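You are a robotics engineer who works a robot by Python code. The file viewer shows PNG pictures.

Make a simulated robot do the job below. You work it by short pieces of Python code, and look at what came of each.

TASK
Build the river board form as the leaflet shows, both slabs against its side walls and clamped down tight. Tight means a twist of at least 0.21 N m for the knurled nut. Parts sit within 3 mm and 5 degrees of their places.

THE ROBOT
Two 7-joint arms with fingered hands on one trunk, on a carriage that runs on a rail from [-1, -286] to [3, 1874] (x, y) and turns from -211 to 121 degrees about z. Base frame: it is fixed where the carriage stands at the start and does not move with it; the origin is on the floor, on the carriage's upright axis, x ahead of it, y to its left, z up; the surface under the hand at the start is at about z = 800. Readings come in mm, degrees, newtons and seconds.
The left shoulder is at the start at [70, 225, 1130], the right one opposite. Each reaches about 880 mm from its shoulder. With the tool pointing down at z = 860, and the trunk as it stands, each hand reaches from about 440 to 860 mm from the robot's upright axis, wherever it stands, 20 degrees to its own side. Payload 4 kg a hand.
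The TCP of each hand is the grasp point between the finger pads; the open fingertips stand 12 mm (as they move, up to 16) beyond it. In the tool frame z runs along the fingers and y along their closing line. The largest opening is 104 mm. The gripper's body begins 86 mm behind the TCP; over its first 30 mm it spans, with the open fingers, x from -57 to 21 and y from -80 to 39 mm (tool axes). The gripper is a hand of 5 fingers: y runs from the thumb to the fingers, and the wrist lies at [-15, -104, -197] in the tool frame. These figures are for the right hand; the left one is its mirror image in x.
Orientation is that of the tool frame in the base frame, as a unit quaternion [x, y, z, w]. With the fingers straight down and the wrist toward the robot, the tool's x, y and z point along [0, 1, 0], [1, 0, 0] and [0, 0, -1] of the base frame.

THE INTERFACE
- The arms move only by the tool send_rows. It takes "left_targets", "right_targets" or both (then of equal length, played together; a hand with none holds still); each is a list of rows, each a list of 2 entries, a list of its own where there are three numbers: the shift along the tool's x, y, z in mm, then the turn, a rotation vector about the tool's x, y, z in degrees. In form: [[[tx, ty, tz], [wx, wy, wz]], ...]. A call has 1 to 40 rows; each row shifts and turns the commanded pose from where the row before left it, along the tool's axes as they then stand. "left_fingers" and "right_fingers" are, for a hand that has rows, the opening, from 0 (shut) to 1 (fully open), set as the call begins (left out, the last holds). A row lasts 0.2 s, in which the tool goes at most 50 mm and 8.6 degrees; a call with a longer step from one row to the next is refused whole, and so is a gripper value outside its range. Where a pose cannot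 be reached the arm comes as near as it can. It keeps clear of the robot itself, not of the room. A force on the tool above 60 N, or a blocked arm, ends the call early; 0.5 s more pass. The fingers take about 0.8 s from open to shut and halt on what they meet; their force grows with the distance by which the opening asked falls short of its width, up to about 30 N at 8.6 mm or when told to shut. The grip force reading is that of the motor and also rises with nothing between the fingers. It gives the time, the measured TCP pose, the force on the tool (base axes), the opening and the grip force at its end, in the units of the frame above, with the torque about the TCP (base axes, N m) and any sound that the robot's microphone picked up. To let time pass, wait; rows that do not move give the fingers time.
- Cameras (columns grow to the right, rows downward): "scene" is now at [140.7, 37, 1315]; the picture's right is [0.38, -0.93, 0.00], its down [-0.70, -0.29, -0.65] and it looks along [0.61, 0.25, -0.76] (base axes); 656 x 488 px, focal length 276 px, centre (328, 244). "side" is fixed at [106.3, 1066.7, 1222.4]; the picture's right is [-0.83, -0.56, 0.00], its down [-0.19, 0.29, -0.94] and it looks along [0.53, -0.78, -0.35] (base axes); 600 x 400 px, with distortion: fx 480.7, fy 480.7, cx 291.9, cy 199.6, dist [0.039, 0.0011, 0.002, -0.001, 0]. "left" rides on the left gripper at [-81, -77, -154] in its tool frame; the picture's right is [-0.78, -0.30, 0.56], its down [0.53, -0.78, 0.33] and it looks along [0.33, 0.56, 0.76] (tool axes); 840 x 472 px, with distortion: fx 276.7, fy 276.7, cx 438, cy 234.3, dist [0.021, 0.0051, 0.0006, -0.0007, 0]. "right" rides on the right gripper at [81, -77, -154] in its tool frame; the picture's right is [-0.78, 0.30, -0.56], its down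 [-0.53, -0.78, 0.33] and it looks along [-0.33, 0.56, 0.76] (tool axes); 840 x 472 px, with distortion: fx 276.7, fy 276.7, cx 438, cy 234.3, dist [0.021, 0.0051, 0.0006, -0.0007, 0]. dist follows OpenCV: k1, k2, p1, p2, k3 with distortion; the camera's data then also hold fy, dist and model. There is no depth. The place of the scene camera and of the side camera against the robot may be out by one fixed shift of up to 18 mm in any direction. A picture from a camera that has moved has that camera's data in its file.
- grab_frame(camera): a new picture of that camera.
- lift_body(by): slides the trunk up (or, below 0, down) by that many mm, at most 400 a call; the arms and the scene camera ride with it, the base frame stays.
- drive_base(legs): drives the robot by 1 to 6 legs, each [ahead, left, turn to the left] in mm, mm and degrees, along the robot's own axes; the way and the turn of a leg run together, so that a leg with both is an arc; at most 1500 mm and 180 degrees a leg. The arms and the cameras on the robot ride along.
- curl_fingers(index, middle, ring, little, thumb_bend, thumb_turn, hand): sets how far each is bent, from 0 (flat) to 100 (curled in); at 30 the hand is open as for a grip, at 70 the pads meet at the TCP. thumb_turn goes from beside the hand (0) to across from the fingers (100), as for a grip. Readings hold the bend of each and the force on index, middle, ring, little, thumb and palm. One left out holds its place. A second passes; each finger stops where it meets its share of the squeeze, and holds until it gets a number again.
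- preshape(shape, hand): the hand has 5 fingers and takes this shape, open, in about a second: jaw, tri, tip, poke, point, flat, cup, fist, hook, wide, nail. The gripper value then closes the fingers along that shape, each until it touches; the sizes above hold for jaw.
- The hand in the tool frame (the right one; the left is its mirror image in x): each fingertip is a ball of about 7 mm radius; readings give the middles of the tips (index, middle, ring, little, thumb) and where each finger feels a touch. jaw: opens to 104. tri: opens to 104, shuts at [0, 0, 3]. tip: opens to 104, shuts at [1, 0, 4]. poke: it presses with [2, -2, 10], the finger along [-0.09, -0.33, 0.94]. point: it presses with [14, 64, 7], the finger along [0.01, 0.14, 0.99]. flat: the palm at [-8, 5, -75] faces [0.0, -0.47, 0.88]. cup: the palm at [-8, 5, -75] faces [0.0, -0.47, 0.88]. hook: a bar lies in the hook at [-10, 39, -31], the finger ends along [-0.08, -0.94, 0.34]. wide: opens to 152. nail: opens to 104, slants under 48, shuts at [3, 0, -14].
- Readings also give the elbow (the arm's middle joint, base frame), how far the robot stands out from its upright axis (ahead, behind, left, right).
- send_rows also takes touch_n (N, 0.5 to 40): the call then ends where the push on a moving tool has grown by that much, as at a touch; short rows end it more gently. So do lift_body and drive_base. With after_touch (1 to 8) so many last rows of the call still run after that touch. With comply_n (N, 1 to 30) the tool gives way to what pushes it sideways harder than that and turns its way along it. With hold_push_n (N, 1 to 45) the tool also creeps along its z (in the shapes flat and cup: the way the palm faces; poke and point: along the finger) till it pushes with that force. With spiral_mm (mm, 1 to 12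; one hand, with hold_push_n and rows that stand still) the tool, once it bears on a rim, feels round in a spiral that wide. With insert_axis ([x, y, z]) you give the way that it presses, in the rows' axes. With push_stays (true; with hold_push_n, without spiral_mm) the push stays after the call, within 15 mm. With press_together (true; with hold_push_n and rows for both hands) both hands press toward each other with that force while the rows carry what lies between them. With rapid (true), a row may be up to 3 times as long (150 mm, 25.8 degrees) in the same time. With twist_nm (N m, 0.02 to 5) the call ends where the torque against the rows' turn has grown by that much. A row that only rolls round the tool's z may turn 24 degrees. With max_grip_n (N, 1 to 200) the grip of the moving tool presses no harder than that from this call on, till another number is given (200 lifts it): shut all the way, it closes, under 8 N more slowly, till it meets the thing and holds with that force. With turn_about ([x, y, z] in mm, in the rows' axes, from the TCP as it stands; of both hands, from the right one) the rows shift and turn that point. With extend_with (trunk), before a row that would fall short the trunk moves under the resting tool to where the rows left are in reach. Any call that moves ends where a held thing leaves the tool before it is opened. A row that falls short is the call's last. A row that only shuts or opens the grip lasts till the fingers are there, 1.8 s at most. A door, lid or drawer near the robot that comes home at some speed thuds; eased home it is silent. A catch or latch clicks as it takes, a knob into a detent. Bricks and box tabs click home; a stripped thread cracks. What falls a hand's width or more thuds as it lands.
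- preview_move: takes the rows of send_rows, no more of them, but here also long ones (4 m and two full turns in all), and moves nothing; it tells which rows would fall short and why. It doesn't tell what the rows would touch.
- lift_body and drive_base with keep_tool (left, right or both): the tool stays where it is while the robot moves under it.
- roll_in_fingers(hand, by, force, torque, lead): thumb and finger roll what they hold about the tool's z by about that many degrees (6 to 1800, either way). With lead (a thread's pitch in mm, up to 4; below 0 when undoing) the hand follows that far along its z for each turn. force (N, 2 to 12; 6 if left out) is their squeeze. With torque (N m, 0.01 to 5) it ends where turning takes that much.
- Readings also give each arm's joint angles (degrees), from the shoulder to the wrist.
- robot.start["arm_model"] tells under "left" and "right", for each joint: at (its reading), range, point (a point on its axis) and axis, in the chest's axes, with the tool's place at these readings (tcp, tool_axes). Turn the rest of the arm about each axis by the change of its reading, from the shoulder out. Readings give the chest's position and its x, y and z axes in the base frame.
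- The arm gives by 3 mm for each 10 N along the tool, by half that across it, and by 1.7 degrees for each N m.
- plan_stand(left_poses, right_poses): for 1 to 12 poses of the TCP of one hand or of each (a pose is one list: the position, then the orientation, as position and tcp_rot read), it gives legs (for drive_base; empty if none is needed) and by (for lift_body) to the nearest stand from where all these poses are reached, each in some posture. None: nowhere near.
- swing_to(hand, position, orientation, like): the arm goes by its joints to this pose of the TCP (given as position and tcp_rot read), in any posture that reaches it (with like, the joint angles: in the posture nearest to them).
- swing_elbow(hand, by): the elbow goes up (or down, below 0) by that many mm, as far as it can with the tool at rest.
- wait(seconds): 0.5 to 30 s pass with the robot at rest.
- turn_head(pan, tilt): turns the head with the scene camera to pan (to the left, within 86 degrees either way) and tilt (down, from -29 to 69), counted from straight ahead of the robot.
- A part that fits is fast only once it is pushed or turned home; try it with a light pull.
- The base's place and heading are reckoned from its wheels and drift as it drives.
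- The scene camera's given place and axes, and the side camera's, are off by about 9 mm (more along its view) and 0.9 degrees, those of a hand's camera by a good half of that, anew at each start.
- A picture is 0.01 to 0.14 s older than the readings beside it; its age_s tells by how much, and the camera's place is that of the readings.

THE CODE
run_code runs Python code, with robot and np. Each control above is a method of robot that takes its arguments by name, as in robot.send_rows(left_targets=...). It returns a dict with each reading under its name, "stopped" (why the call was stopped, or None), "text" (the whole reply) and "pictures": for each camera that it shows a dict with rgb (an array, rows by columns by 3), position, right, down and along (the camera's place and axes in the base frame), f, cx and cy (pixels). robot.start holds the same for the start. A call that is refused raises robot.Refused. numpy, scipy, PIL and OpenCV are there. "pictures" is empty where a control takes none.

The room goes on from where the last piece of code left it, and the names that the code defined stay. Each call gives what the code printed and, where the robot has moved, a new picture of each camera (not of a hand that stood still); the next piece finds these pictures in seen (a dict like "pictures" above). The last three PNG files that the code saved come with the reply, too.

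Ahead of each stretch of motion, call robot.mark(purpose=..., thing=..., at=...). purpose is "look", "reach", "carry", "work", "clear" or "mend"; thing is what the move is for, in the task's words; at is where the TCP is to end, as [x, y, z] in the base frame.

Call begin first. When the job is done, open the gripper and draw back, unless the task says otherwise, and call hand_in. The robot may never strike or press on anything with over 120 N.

Request:
begin()

```text
The code runs in /workdir/runs/start0.
time_s: 0.0
left_position: [414.9, 397.8, 1061.1]
left_tcp_rot: [0.707, 0.707, 0.0, 0.0]
left_force: [0.4, -0.7, -0.4]
left_wrist_torque: [-0.02, -0.02, -0.01]
left_width: 103.4
left_finger_force: 0.1
left_shape: jaw
left_bend: [30.0, 30.0, 30.0, 30.0, 30.0, 97.0]
left_finger forces: [0.0, 0.1, 0.1, 0.0, 0.0, 0.1]
left_fingertips: [[-5.8, 58.0, 3.3], [10.5, 58.6, 3.2], [28.5, 60.4, 0.7], [43.2, 57.4, -19.1], [0.3, -59.0, 1.9]]
left_joint angles: [18.4, 72.0, 20.5, 126.9, 76.8, -101.0, 29.5]
left_elbow: [116.8, 553.1, 1045.0]
right_position: [550.9, -74.2, 1167.9]
right_tcp_rot: [0.707, 0.707, 0.0, 0.0]
right_force: [0.0, -0.3, -0.1]
right_wrist_torque: [-0.01, -0.02, 0.0]
right_width: 103.6
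right_finger_force: 0.2
right_shape: jaw
right_bend: [30.0, 30.0, 30.0, 30.0, 30.0, 97.0]
right_finger forces: [0.0, 0.0, 0.0, 0.0, 0.1, 0.1]
right_fingertips: [[6.8, 58.7, 2.8], [-11.0, 58.7, 3.9], [-27.7, 58.4, 0.1], [-42.4, 57.0, -19.7], [0.9, -58.9, 2.6]]
right_joint angles: [102.5, 26.0, -64.2, 97.6, -110.7, 106.3, -116.4]
right_elbow: [373.8, -360.1, 1206.3]
trunk travel left (down, up): [-625.0, 315.0]
robot x, y, heading: [-2.3, -1.7, -0.1]
stands out: [628.0, 228.0, 2095.0, 506.0]
chest position: [0.9, 0.6, 1129.7]
chest axes: [[1.0, 0.0, 0.0], [0.0, 1.0, 0.0], [0.0, 0.0, 1.0]]
head pan, tilt: [22.2, 49.2]
at 0 s; pictures: scene, right, left, side
```

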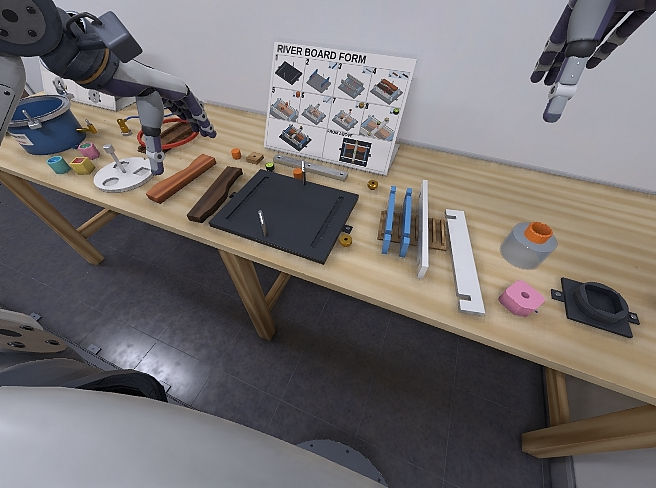

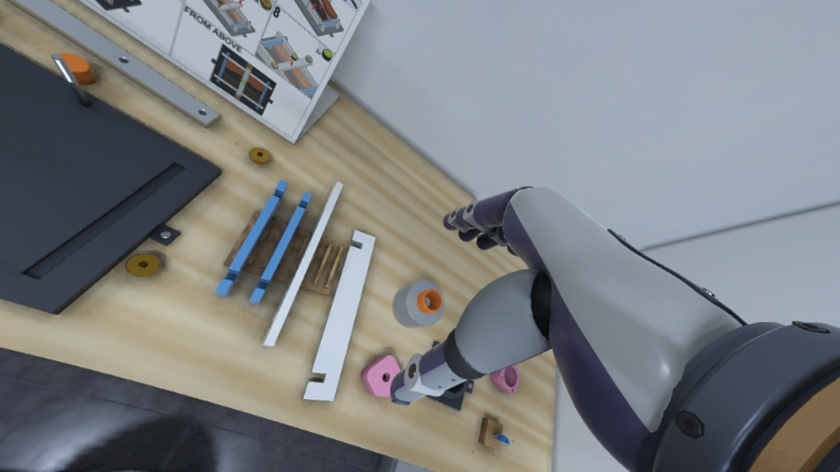

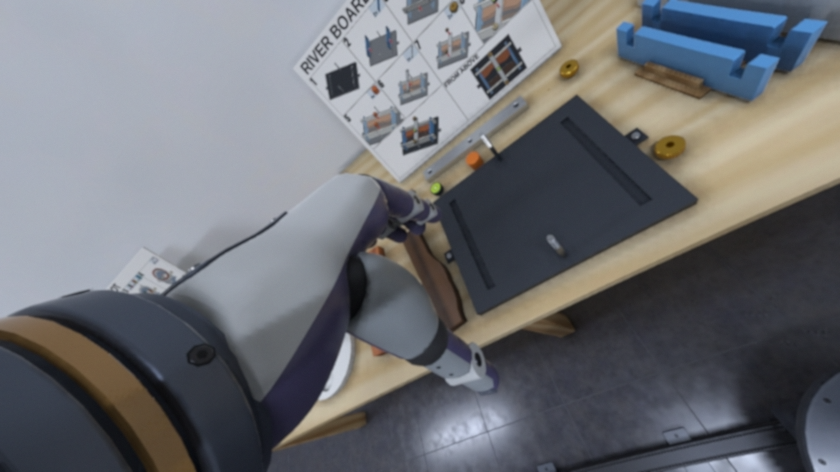

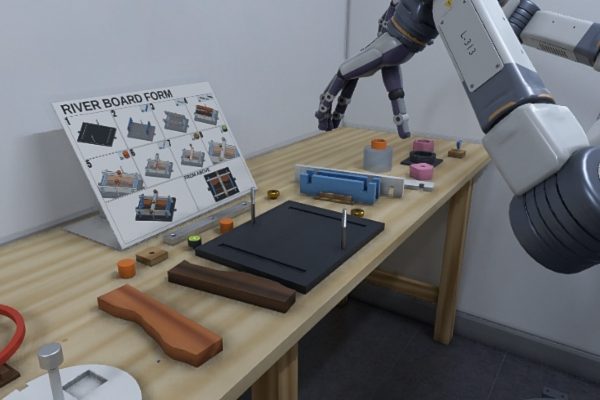

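```python
import numpy as np, cv2, os
from PIL import Image
print(os.getcwd())
S=robot.start
print(S.keys())
for k,v in S['pictures'].items():
    print(k,{a:(b if a!='rgb' else b.shape) for a,b in v.items()})
print(S['arm_model'])
def crop(p,box,s,name):
    rgb=p['rgb'] if isinstance(p,dict) else p
    x0,y0,x1,y1=box
    im=Image.fromarray(rgb[y0:y1,x0:x1].astype(np.uint8)).resize((int((x1-x0)*s),int((y1-y0)*s)),Image.LANCZOS)
    im.save(name)
P0=S['pictures']
crop(P0['scene'],(255,30,425,185),7,'a.png')
crop(P0['side'],(40,70,270,260),5,'b.png')
crop(P0['left'],(280,0,580,200),4,'c.png')
```

```text
/workdir/runs/start0
dict_keys(['stopped', 'text', 'time_s', 'left_position', 'left_tcp_rot', 'left_force', 'left_wrist_torque', 'left_width', 'left_finger_force', 'left_shape', 'left_bend', 'left_finger forces', 'left_fingertips', 'left_joint angles', 'left_elbow', 'right_position', 'right_tcp_rot', 'right_force', 'right_wrist_torque', 'right_width', 'right_finger_force', 'right_shape', 'right_bend', 'right_finger forces', 'right_fingertips', 'right_joint angles', 'right_elbow', 'trunk travel left (down, up)', 'robot x, y, heading', 'stands out', 'chest position', 'chest axes', 'head pan, tilt', 'pictures', 'arm_model'])
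scene {'position': array([ 140.7,   37. , 1315. ]), 'right': array([ 0.3778, -0.9259,  0.    ]), 'down': array([-0.7004, -0.2858, -0.654 ]), 'along': array([ 0.6055,  0.2471, -0.7565]), 'f': 275.7, 'cx': 328.0, 'cy': 244.0, 'age_s': 0.083, 'rgb': (488, 656, 3)}
right {'position': array([ 475.2,    7.2, 1322.3]), 'right': array([ 0.2958, -0.7761,  0.5569]), 'down': array([-0.7763, -0.5351, -0.3334]), 'along': array([ 0.5567, -0.3337, -0.7607]), 'f': 276.7, 'cx': 438.0, 'cy': 234.3, 'fy': 276.7, 'dist': array([ 0.021 ,  0.0051,  0.0006, -0.0007,  0.    ]), 'model': 'radial', 'age_s': 0.081, 'rgb': (472, 840, 3)}
left {'position': array([ 340.5,  315.7, 1213.9]), 'right': array([-0.2969, -0.7753, -0.5575]), 'down': array([-0.7766,  0.5357, -0.3315]), 'along': array([ 0.5557,  0.3344, -0.7612]), 'f': 276.7, 'cx': 438.0, 'cy': 234.3, 'fy': 276.7, 'dist': array([ 0.021 ,  0.0051,  0.0006, -0.0007,  0.    ]), 'model': 'radial', 'age_s': 0.112, 'rgb': (472, 840, 3)}
side {'position': array([ 106.3, 1066.7, 1222.4]), 'right': array([-0.8285, -0.5599,  0.    ]), 'down': array([-0.1934,  0.2862, -0.9385]), 'along': array([ 0.5255, -0.7776, -0.3454]), 'f': 480.7, 'cx': 291.9, 'cy': 199.6, 'fy': 480.7, 'dist': array([ 0.039 ,  0.0011,  0.002 , -0.001 ,  0.    ]), 'model': 'radial', 'age_s': 0.088, 'rgb': (400, 600, 3)}
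{'left': {'at': [18.43, 72.01, 20.53, 126.85, 76.84, -100.96, 29.52], 'range': [[-66.0, 170.0], [-23.0, 147.0], [-147.0, 147.0], [2.0, 144.0], [-164.0, 164.0], [-115.0, 115.0], [-172.0, 172.0]], 'point': [[70.0, 155.0, 0.0], [70.0, 225.0, 0.0], [79.9, 322.0, -29.9], [118.8, 550.5, -87.4], [188.0, 517.5, -16.5], [311.5, 412.3, 128.4], [344.6, 412.3, 84.4]], 'axis': [[0.0, -1.0, 0.0], [0.9487, 0.0, 0.3161], [-0.0977, -0.9511, 0.2931], [0.6143, -0.2893, -0.7341], [-0.568, 0.4837, -0.6659], [-0.3935, -0.8702, -0.2965], [-0.6018, 0.0, 0.7987]], 'slides': [False, False, False, False, False, False, False], 'tcp': [416.0, 397.3, -68.9], 'tool_axes': [[0.0, 1.0, 0.0], [1.0, 0.0, -0.0001], [-0.0001, 0.0, -1.0]]}, 'right': {'at': [102.46, 26.04, -64.15, 97.65, -110.67, 106.26, -116.4], 'range': [[-66.0, 170.0], [-23.0, 147.0], [-147.0, 147.0], [2.0, 144.0], [-164.0, 164.0], [-115.0, 115.0], [-172.0, 172.0]], 'point': [[70.0, -155.0, 0.0], [70.0, -225.0, 0.0], [159.5, -269.8, 19.8], [374.1, -358.1, 76.1], [409.9, -276.6, 130.5], [447.4, -89.5, 235.1], [480.5, -89.5, 191.2]], 'axis': [[0.0, -1.0, 0.0], [0.2158, 0.0, -0.9764], [0.8773, -0.4391, 0.1939], [-0.3811, -0.3917, 0.8375], [0.1724, 0.8598, 0.4806], [-0.7153, 0.4447, -0.539], [0.6018, 0.0, -0.7987]], 'slides': [False, False, False, False, False, False, False], 'tcp': [551.9, -74.5, 37.9], 'tool_axes': [[0.0, 1.0, 0.0], [1.0, 0.0, 0.0], [0.0, 0.0, -1.0]]}}
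at 0 s; pictures: a.png, b.png, c.png
```

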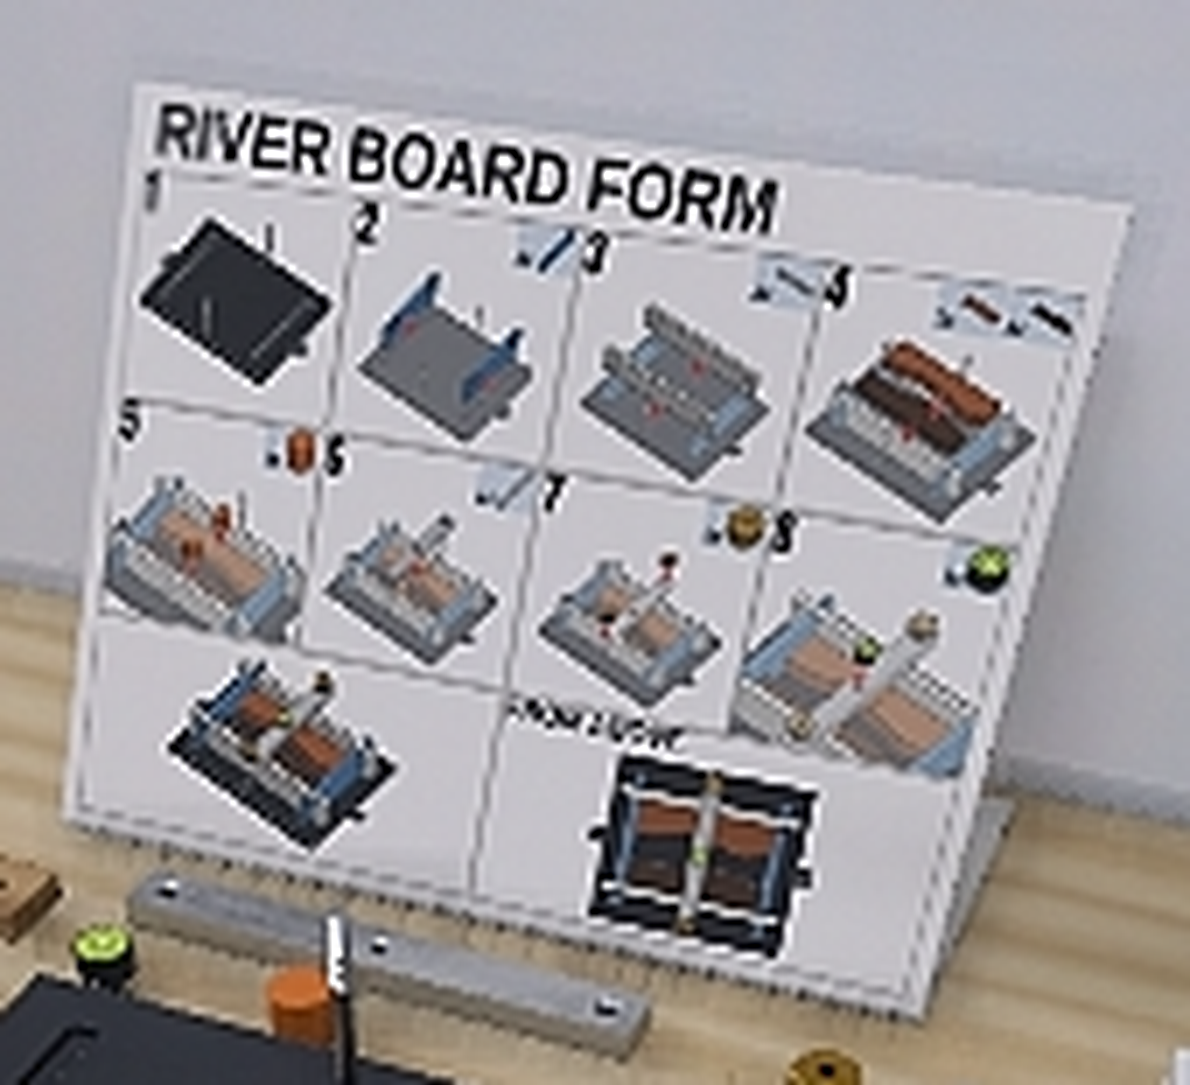

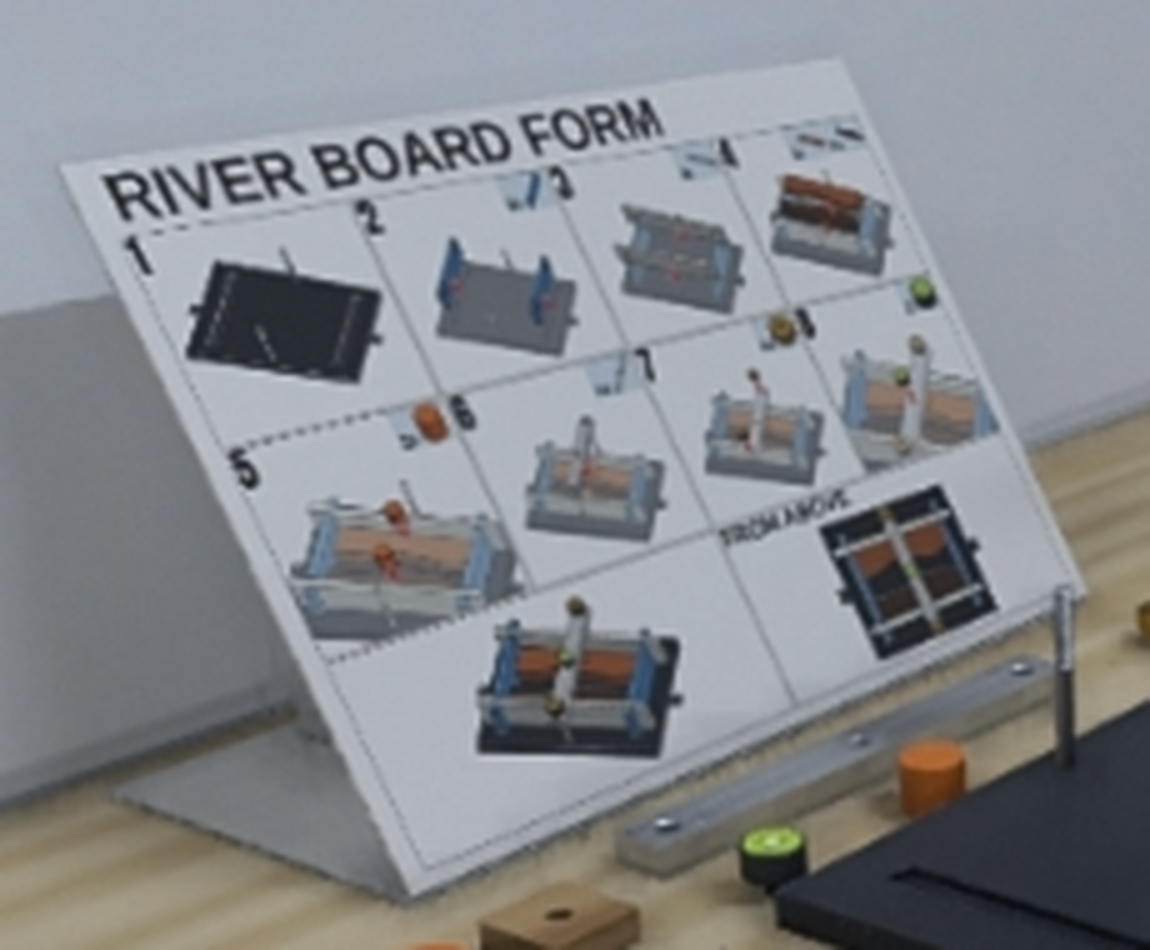

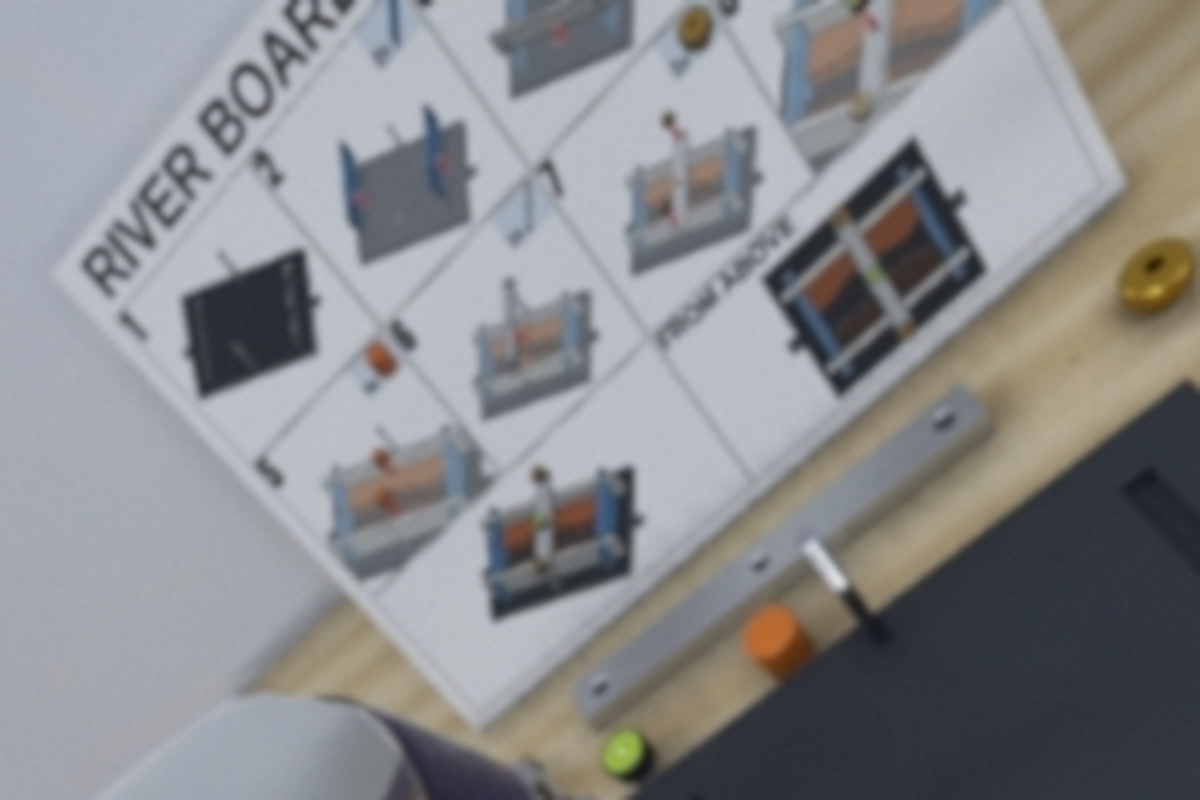

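```python
def grab(cam,n=6):
    ps=[robot.grab_frame(camera=cam) for i in range(n)]
    p=ps[0]
    if 'pictures' in p: ps=[q['pictures'][cam] for q in ps]
    out=dict(ps[0]); out['rgb']=np.mean([q['rgb'].astype(np.float32) for q in ps],axis=0)
    return out
r=robot.grab_frame(camera='scene'); print(r.keys())
A0={c:grab(c,8) for c in ['scene','side','left','right']}
def crop(p,box,s,name,gamma=1.0):
    rgb=p['rgb'] if isinstance(p,dict) else p
    x0,y0,x1,y1=box
    a=np.clip(rgb[y0:y1,x0:x1].astype(np.float32),0,255)
    a=255*(a/255)**gamma
    a=cv2.resize(a,(int((x1-x0)*s),int((y1-y0)*s)),interpolation=cv2.INTER_CUBIC)
    Image.fromarray(np.clip(a,0,255).astype(np.uint8)).save(name)
crop(A0['scene'],(130,130,390,280),5,'a.png',0.8)
crop(A0['scene'],(330,160,560,330),5.5,'b.png',0.8)
crop(A0['right'],(110,130,400,420),4,'c.png',0.8)
```

```text
dict_keys(['stopped', 'text', 'taken', 'pictures'])
at 0 s; pictures: a.png, b.png, c.png
```

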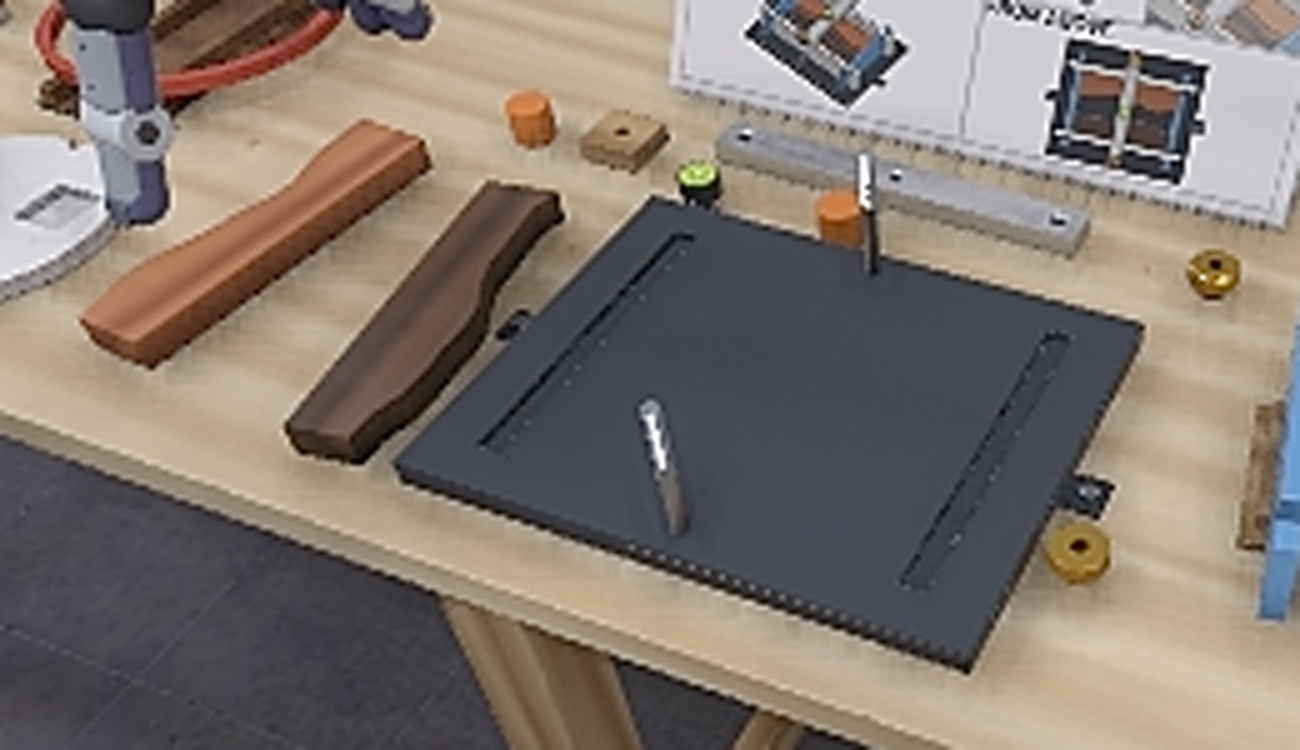

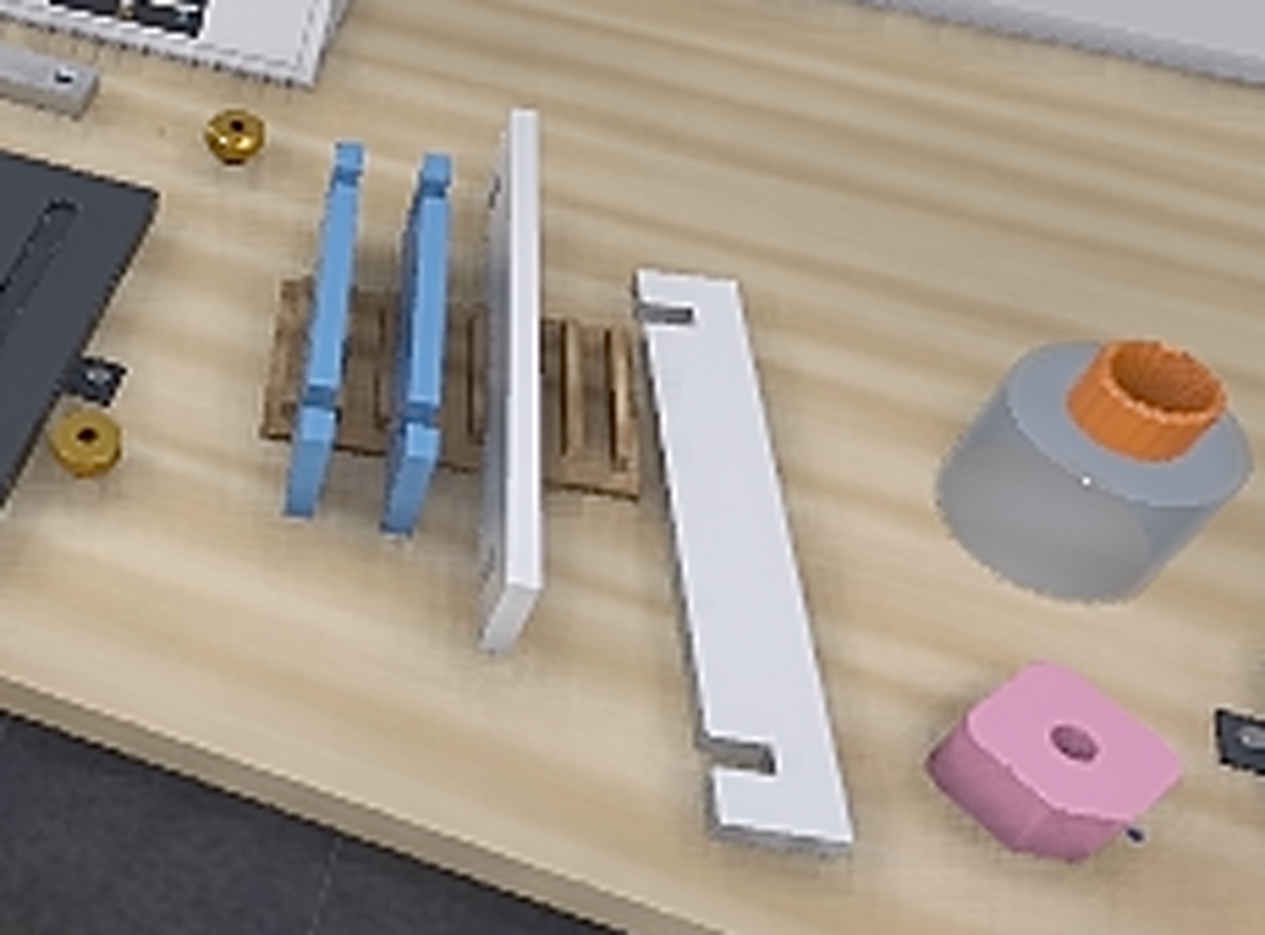

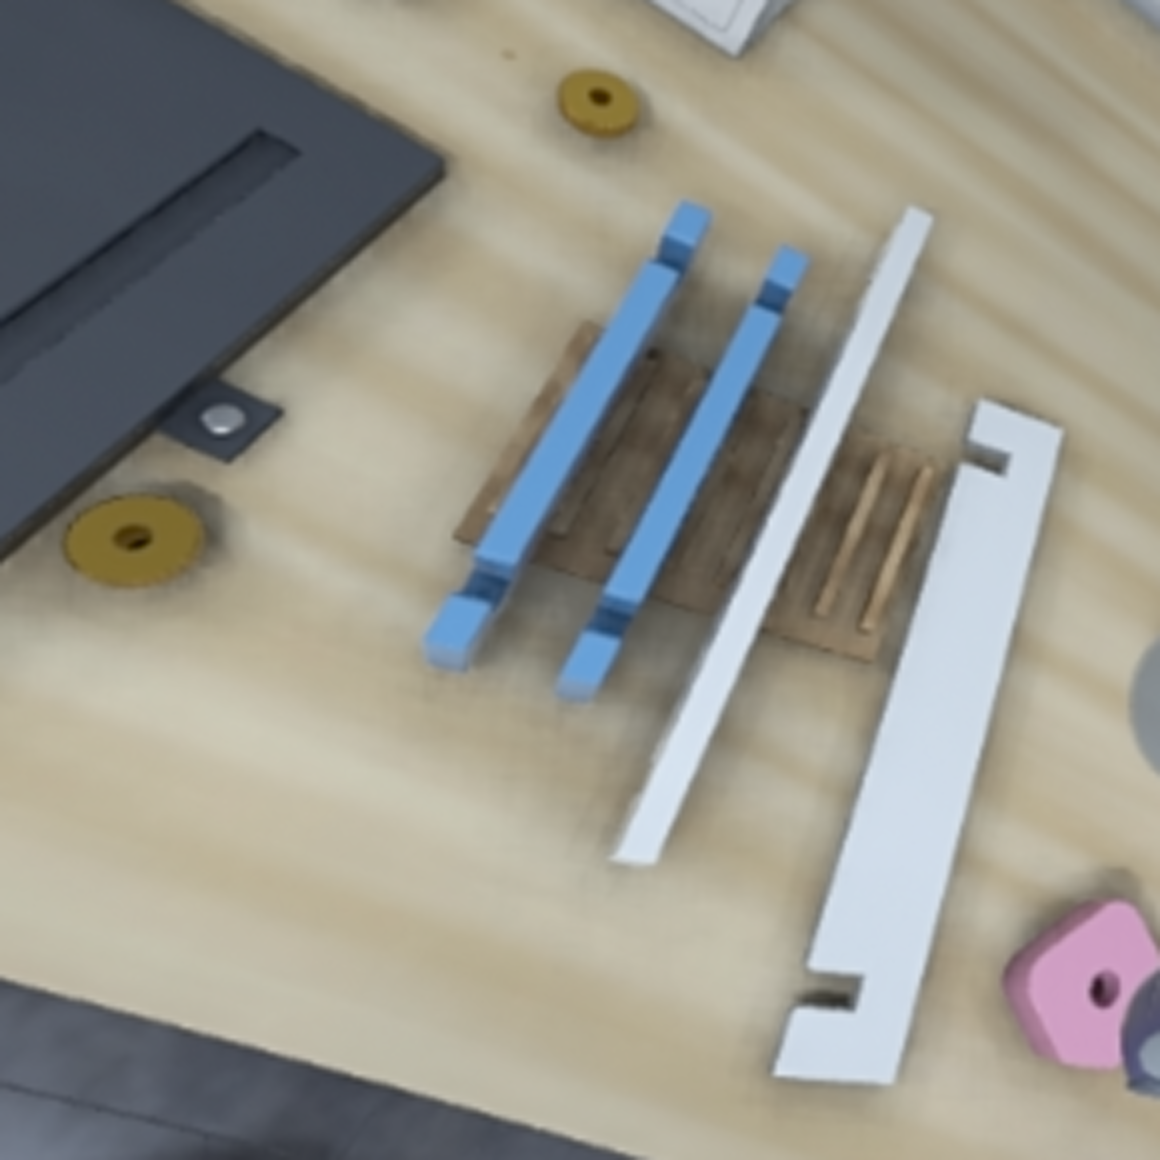

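```python
from scipy.spatial.transform import Rotation as Rot
from scipy.optimize import least_squares
np.set_printoptions(precision=2,suppress=True,linewidth=160)
def camRM(p): return np.array([p['right'],p['down'],p['along']],float)
def proj(p,X):
    X=np.asarray(X,float); sh=X.shape[:-1]
    Q=(X.reshape(-1,3)-np.array(p['position']))@camRM(p).T
    x=Q[:,0]/Q[:,2]; y=Q[:,1]/Q[:,2]
    if p.get('dist') is not None:
        k1,k2,p1,p2,k3=p['dist']; r2=x*x+y*y; g=1+k1*r2+k2*r2*r2+k3*r2**3
        x,y=x*g+2*p1*x*y+p2*(r2+2*x*x), y*g+p1*(r2+2*y*y)+2*p2*x*y
    u=p['f']*x+p['cx']; v=p.get('fy',p['f'])*y+p['cy']
    u=np.where(Q[:,2]>0,u,-1e4)
    return np.stack([u,v],-1).reshape(*sh,2)
def ray(p,uv):
    x=(uv[0]-p['cx'])/p['f']; y=(uv[1]-p['cy'])/p.get('fy',p['f'])
    if p.get('dist') is not None:
        k1,k2,p1,p2,k3=p['dist']; x0,y0=x,y
        for i in range(20):
            r2=x*x+y*y; g=1+k1*r2+k2*r2*r2+k3*r2**3
            x,y=(x0-2*p1*x*y-p2*(r2+2*x*x))/g,(y0-p1*(r2+2*y*y)-2*p2*x*y)/g
    d=camRM(p).T@np.array([x,y,1.]); return d/np.linalg.norm(d)
def onz(p,uv,z):
    d=ray(p,uv); o=np.array(p['position'],float); return o+d*(z-o[2])/d[2]
def tri(obs):
    A=np.zeros((3,3));b=np.zeros(3)
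    for p,uv in obs:
        d=ray(p,uv); M=np.eye(3)-np.outer(d,d); A+=M; b+=M@np.array(p['position'])
    X=np.linalg.solve(A,b); return X,[proj(p,X)-np.array(uv) for p,uv in obs]
def ortho(p,z,xr,yr,s,name=None,gamma=0.8,grid=50):
    # up = +x, left = +y
    xs=xr[1]-np.arange(int((xr[1]-xr[0])*s))/s; ys=yr[1]-np.arange(int((yr[1]-yr[0])*s))/s
    Y,X=np.meshgrid(ys,xs); uv=proj(p,np.stack([X,Y,np.full_like(X,z)],-1)).astype(np.float32)
    a=cv2.remap(p['rgb'].astype(np.float32),uv[...,0],uv[...,1],cv2.INTER_CUBIC)
    a=np.ascontiguousarray(np.clip(255*(np.clip(a,0,255)/255)**gamma,0,255).astype(np.uint8))
    if grid:
        o=a.copy()
        for x in np.arange(np.ceil(xr[0]/grid)*grid,xr[1],grid):
            r=int(round((xr[1]-x)*s)); cv2.line(o,(0,r),(a.shape[1],r),(255,0,0),1); cv2.putText(a,str(int(x)),(2,r-2),0,0.45,(255,0,0),1); cv2.putText(o,str(int(x)),(2,r-2),0,0.45,(255,0,0),1)
        for y in np.arange(np.ceil(yr[0]/grid)*grid,yr[1],grid):
            c=int(round((yr[1]-y)*s)); cv2.line(o,(c,0),(c,a.shape[0]),(255,0,0),1); cv2.putText(a,str(int(y)),(c+2,12),0,0.45,(255,0,0),1); cv2.putText(o,str(int(y)),(c+2,12),0,0.45,(255,0,0),1)
        a=cv2.addWeighted(a,0.65,o,0.35,0)
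    if name: Image.fromarray(a).save(name)
    return a
ortho(A0['scene'],800,(350,850),(-250,750),1.5,'a.png')
ortho(A0['right'],800,(350,850),(-250,750),1.5,'b.png')
ortho(A0['left'],800,(350,850),(-250,750),1.5,'c.png')
```

```text
at 0 s; pictures: a.png, b.png, c.png
```

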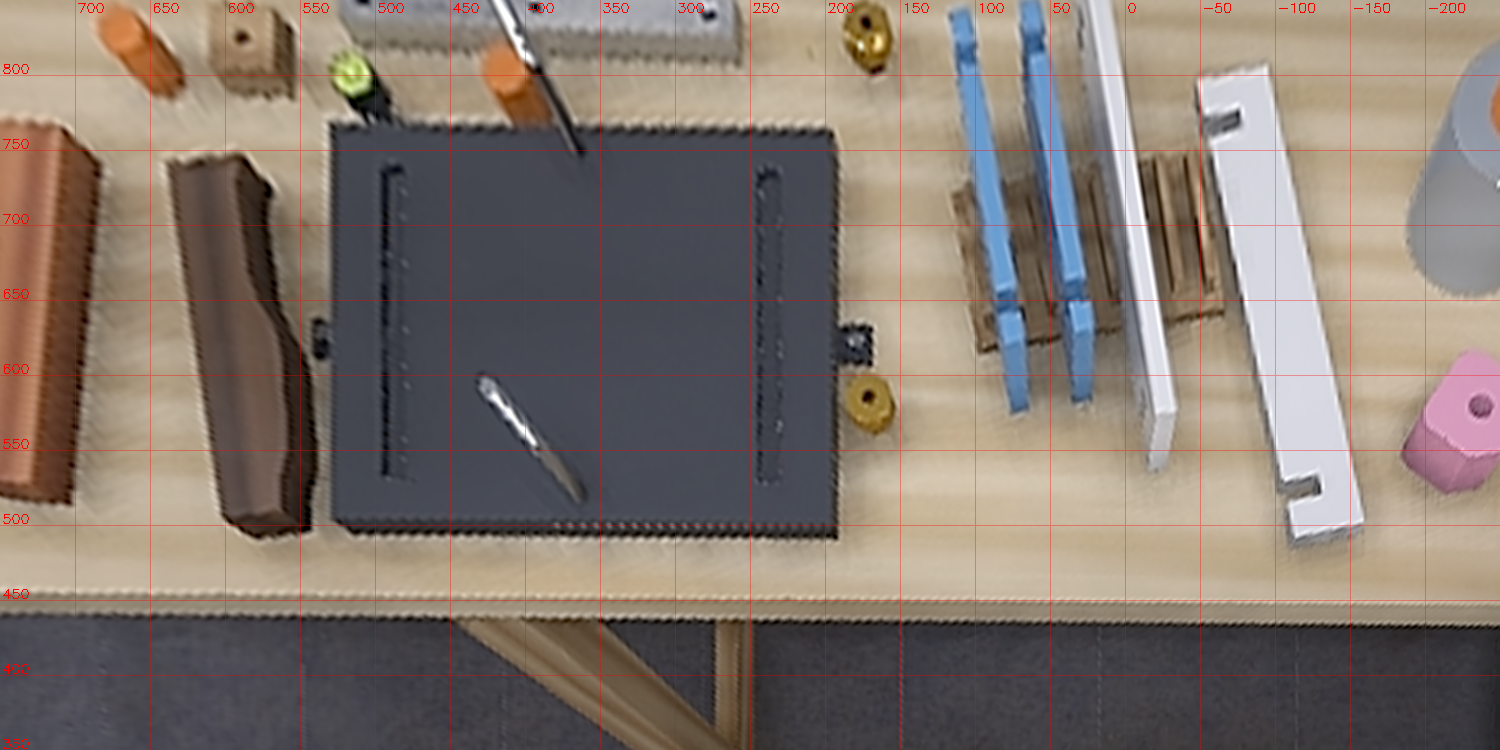

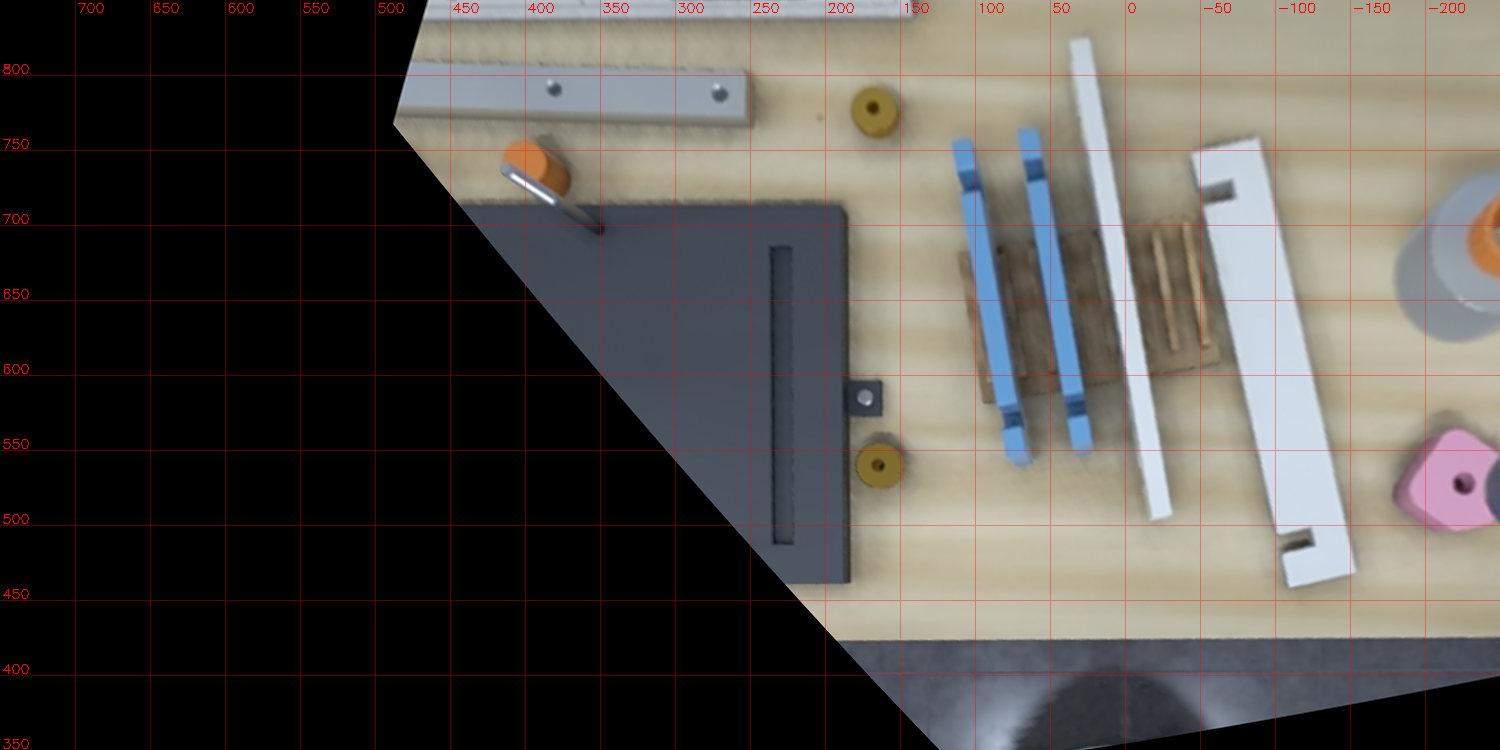

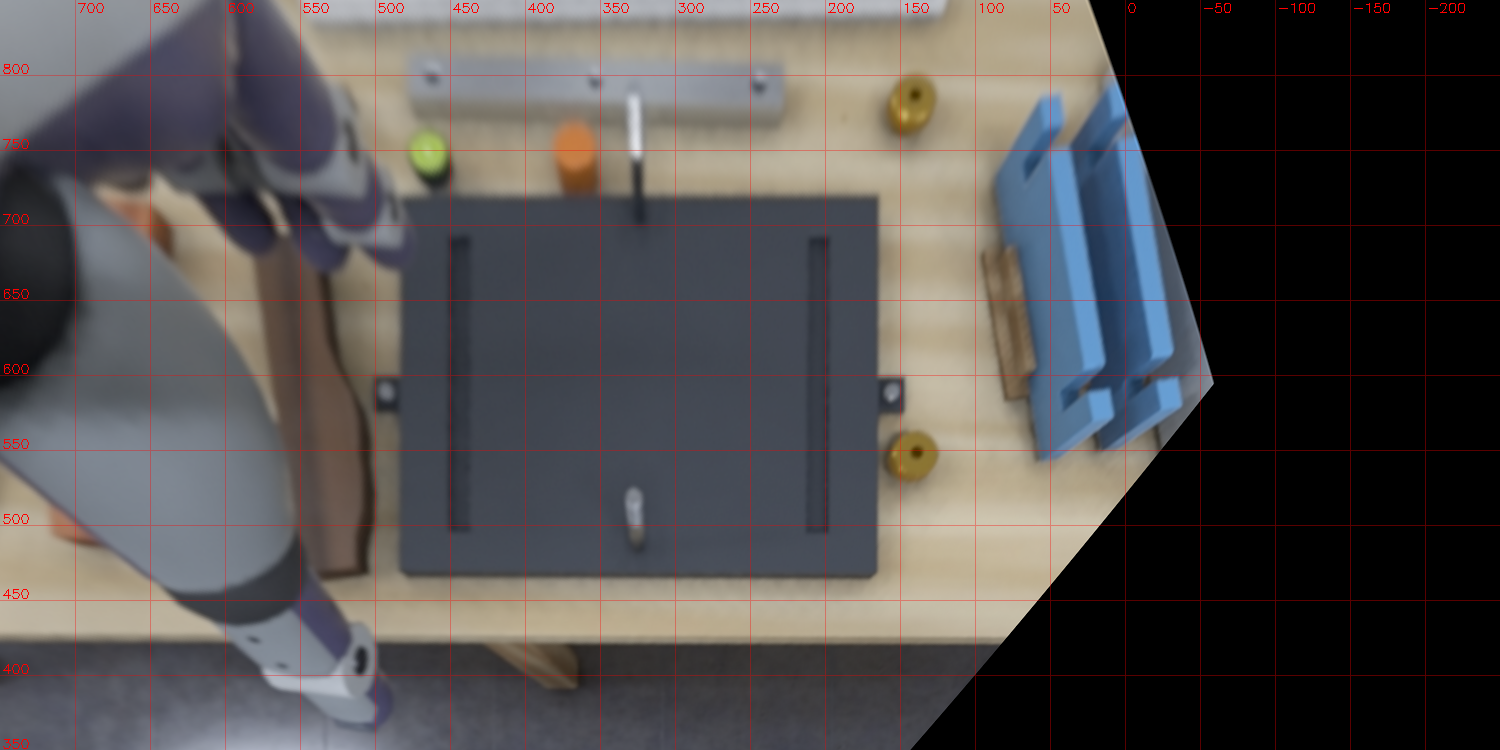

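```python
AM=S['arm_model']
def fk(hand,q,full=False):
    m=AM[hand]; R=np.eye(3); t=np.zeros(3); pts=[];axs=[]
    for i in range(7):
        a=np.array(m['axis'][i]); a=a/np.linalg.norm(a); p=np.array(m['point'][i])
        pts.append(R@p+t); axs.append(R@a)
        Ri=Rot.from_rotvec(a*np.radians(q[i]-m['at'][i])).as_matrix()
        t=t+R@(p-Ri@p); R=R@Ri
    P=R@np.array(m['tcp'])+t; Rt=R@np.array(m['tool_axes']).T
    return (P,Rt,np.array(pts),np.array(axs)) if full else (P,Rt)
for j4 in [2,20,40,60]:
    q=list(AM['left']['at']); q[3]=j4
    P,Rt,pts,axs=fk('left',q,True); print(j4,np.linalg.norm(pts[5]-pts[1]), Rt.T@(pts[5]-P))
R0=np.array([[0,1,0],[1,0,0],[0,0,-1.]])
def Rz(a): return Rot.from_euler('z',a,degrees=True).as_matrix()
def Rx(a): return Rot.from_euler('x',a,degrees=True).as_matrix()
def Ry(a): return Rot.from_euler('y',a,degrees=True).as_matrix()
def down(yaw): return Rz(yaw)@R0
def quat(R): return Rot.from_matrix(R).as_quat().tolist()
def pose(p,R): return list(map(float,p))+quat(R)
RP=[pose([650,85,845],down(101)),pose([655,45,845],down(101)),pose([660,5,845],down(101)),pose([610,-100,812],down(103)),pose([590,225,900],down(90)),pose([590,455,850],down(90)),pose([590,455,920],down(90)),pose([660,340,850],down(0)),pose([775,160,815],down(0)),pose([700,340,890],down(0)),pose([480,340,890],down(0))]
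LP=[pose([600,560,815],down(-80)),pose([600,690,815],down(-95)),pose([785,365,812],down(0)),pose([750,620,815],down(0)),pose([520,340,850],down(0)),pose([590,340,900],down(-90))]
for kw in [dict(right_poses=RP),dict(left_poses=LP),dict(left_poses=LP[:4],right_poses=[RP[i] for i in (2,3,5,6,8)])]:
    try:
        r=robot.plan_stand(**kw); print(r['text'])
    except Exception as e: print('ERR',e)
crop(A0['side'],(90,170,450,330),4,'a.png',0.8)
crop(A0['side'],(100,200,260,300),8,'b.png',0.8)
```

```text
2 660.5577755650592 [  15.   -104.52 -197.29]
20 656.88826925164 [  15.   -104.52 -197.29]
40 633.875888232885 [  15.   -104.52 -197.29]
60 591.6244130586081 [  15.   -104.52 -197.29]
legs: [[0.1, 73.2, 0.0], [0.0, 0.0, 60.0]]
by: 0.0
legs: [[0.7, 373.2, 0.0], [0.0, 0.0, -30.0]]
by: -100.0
legs: None
by: None
at 0 s; pictures: scene, side, a.png, b.png
```

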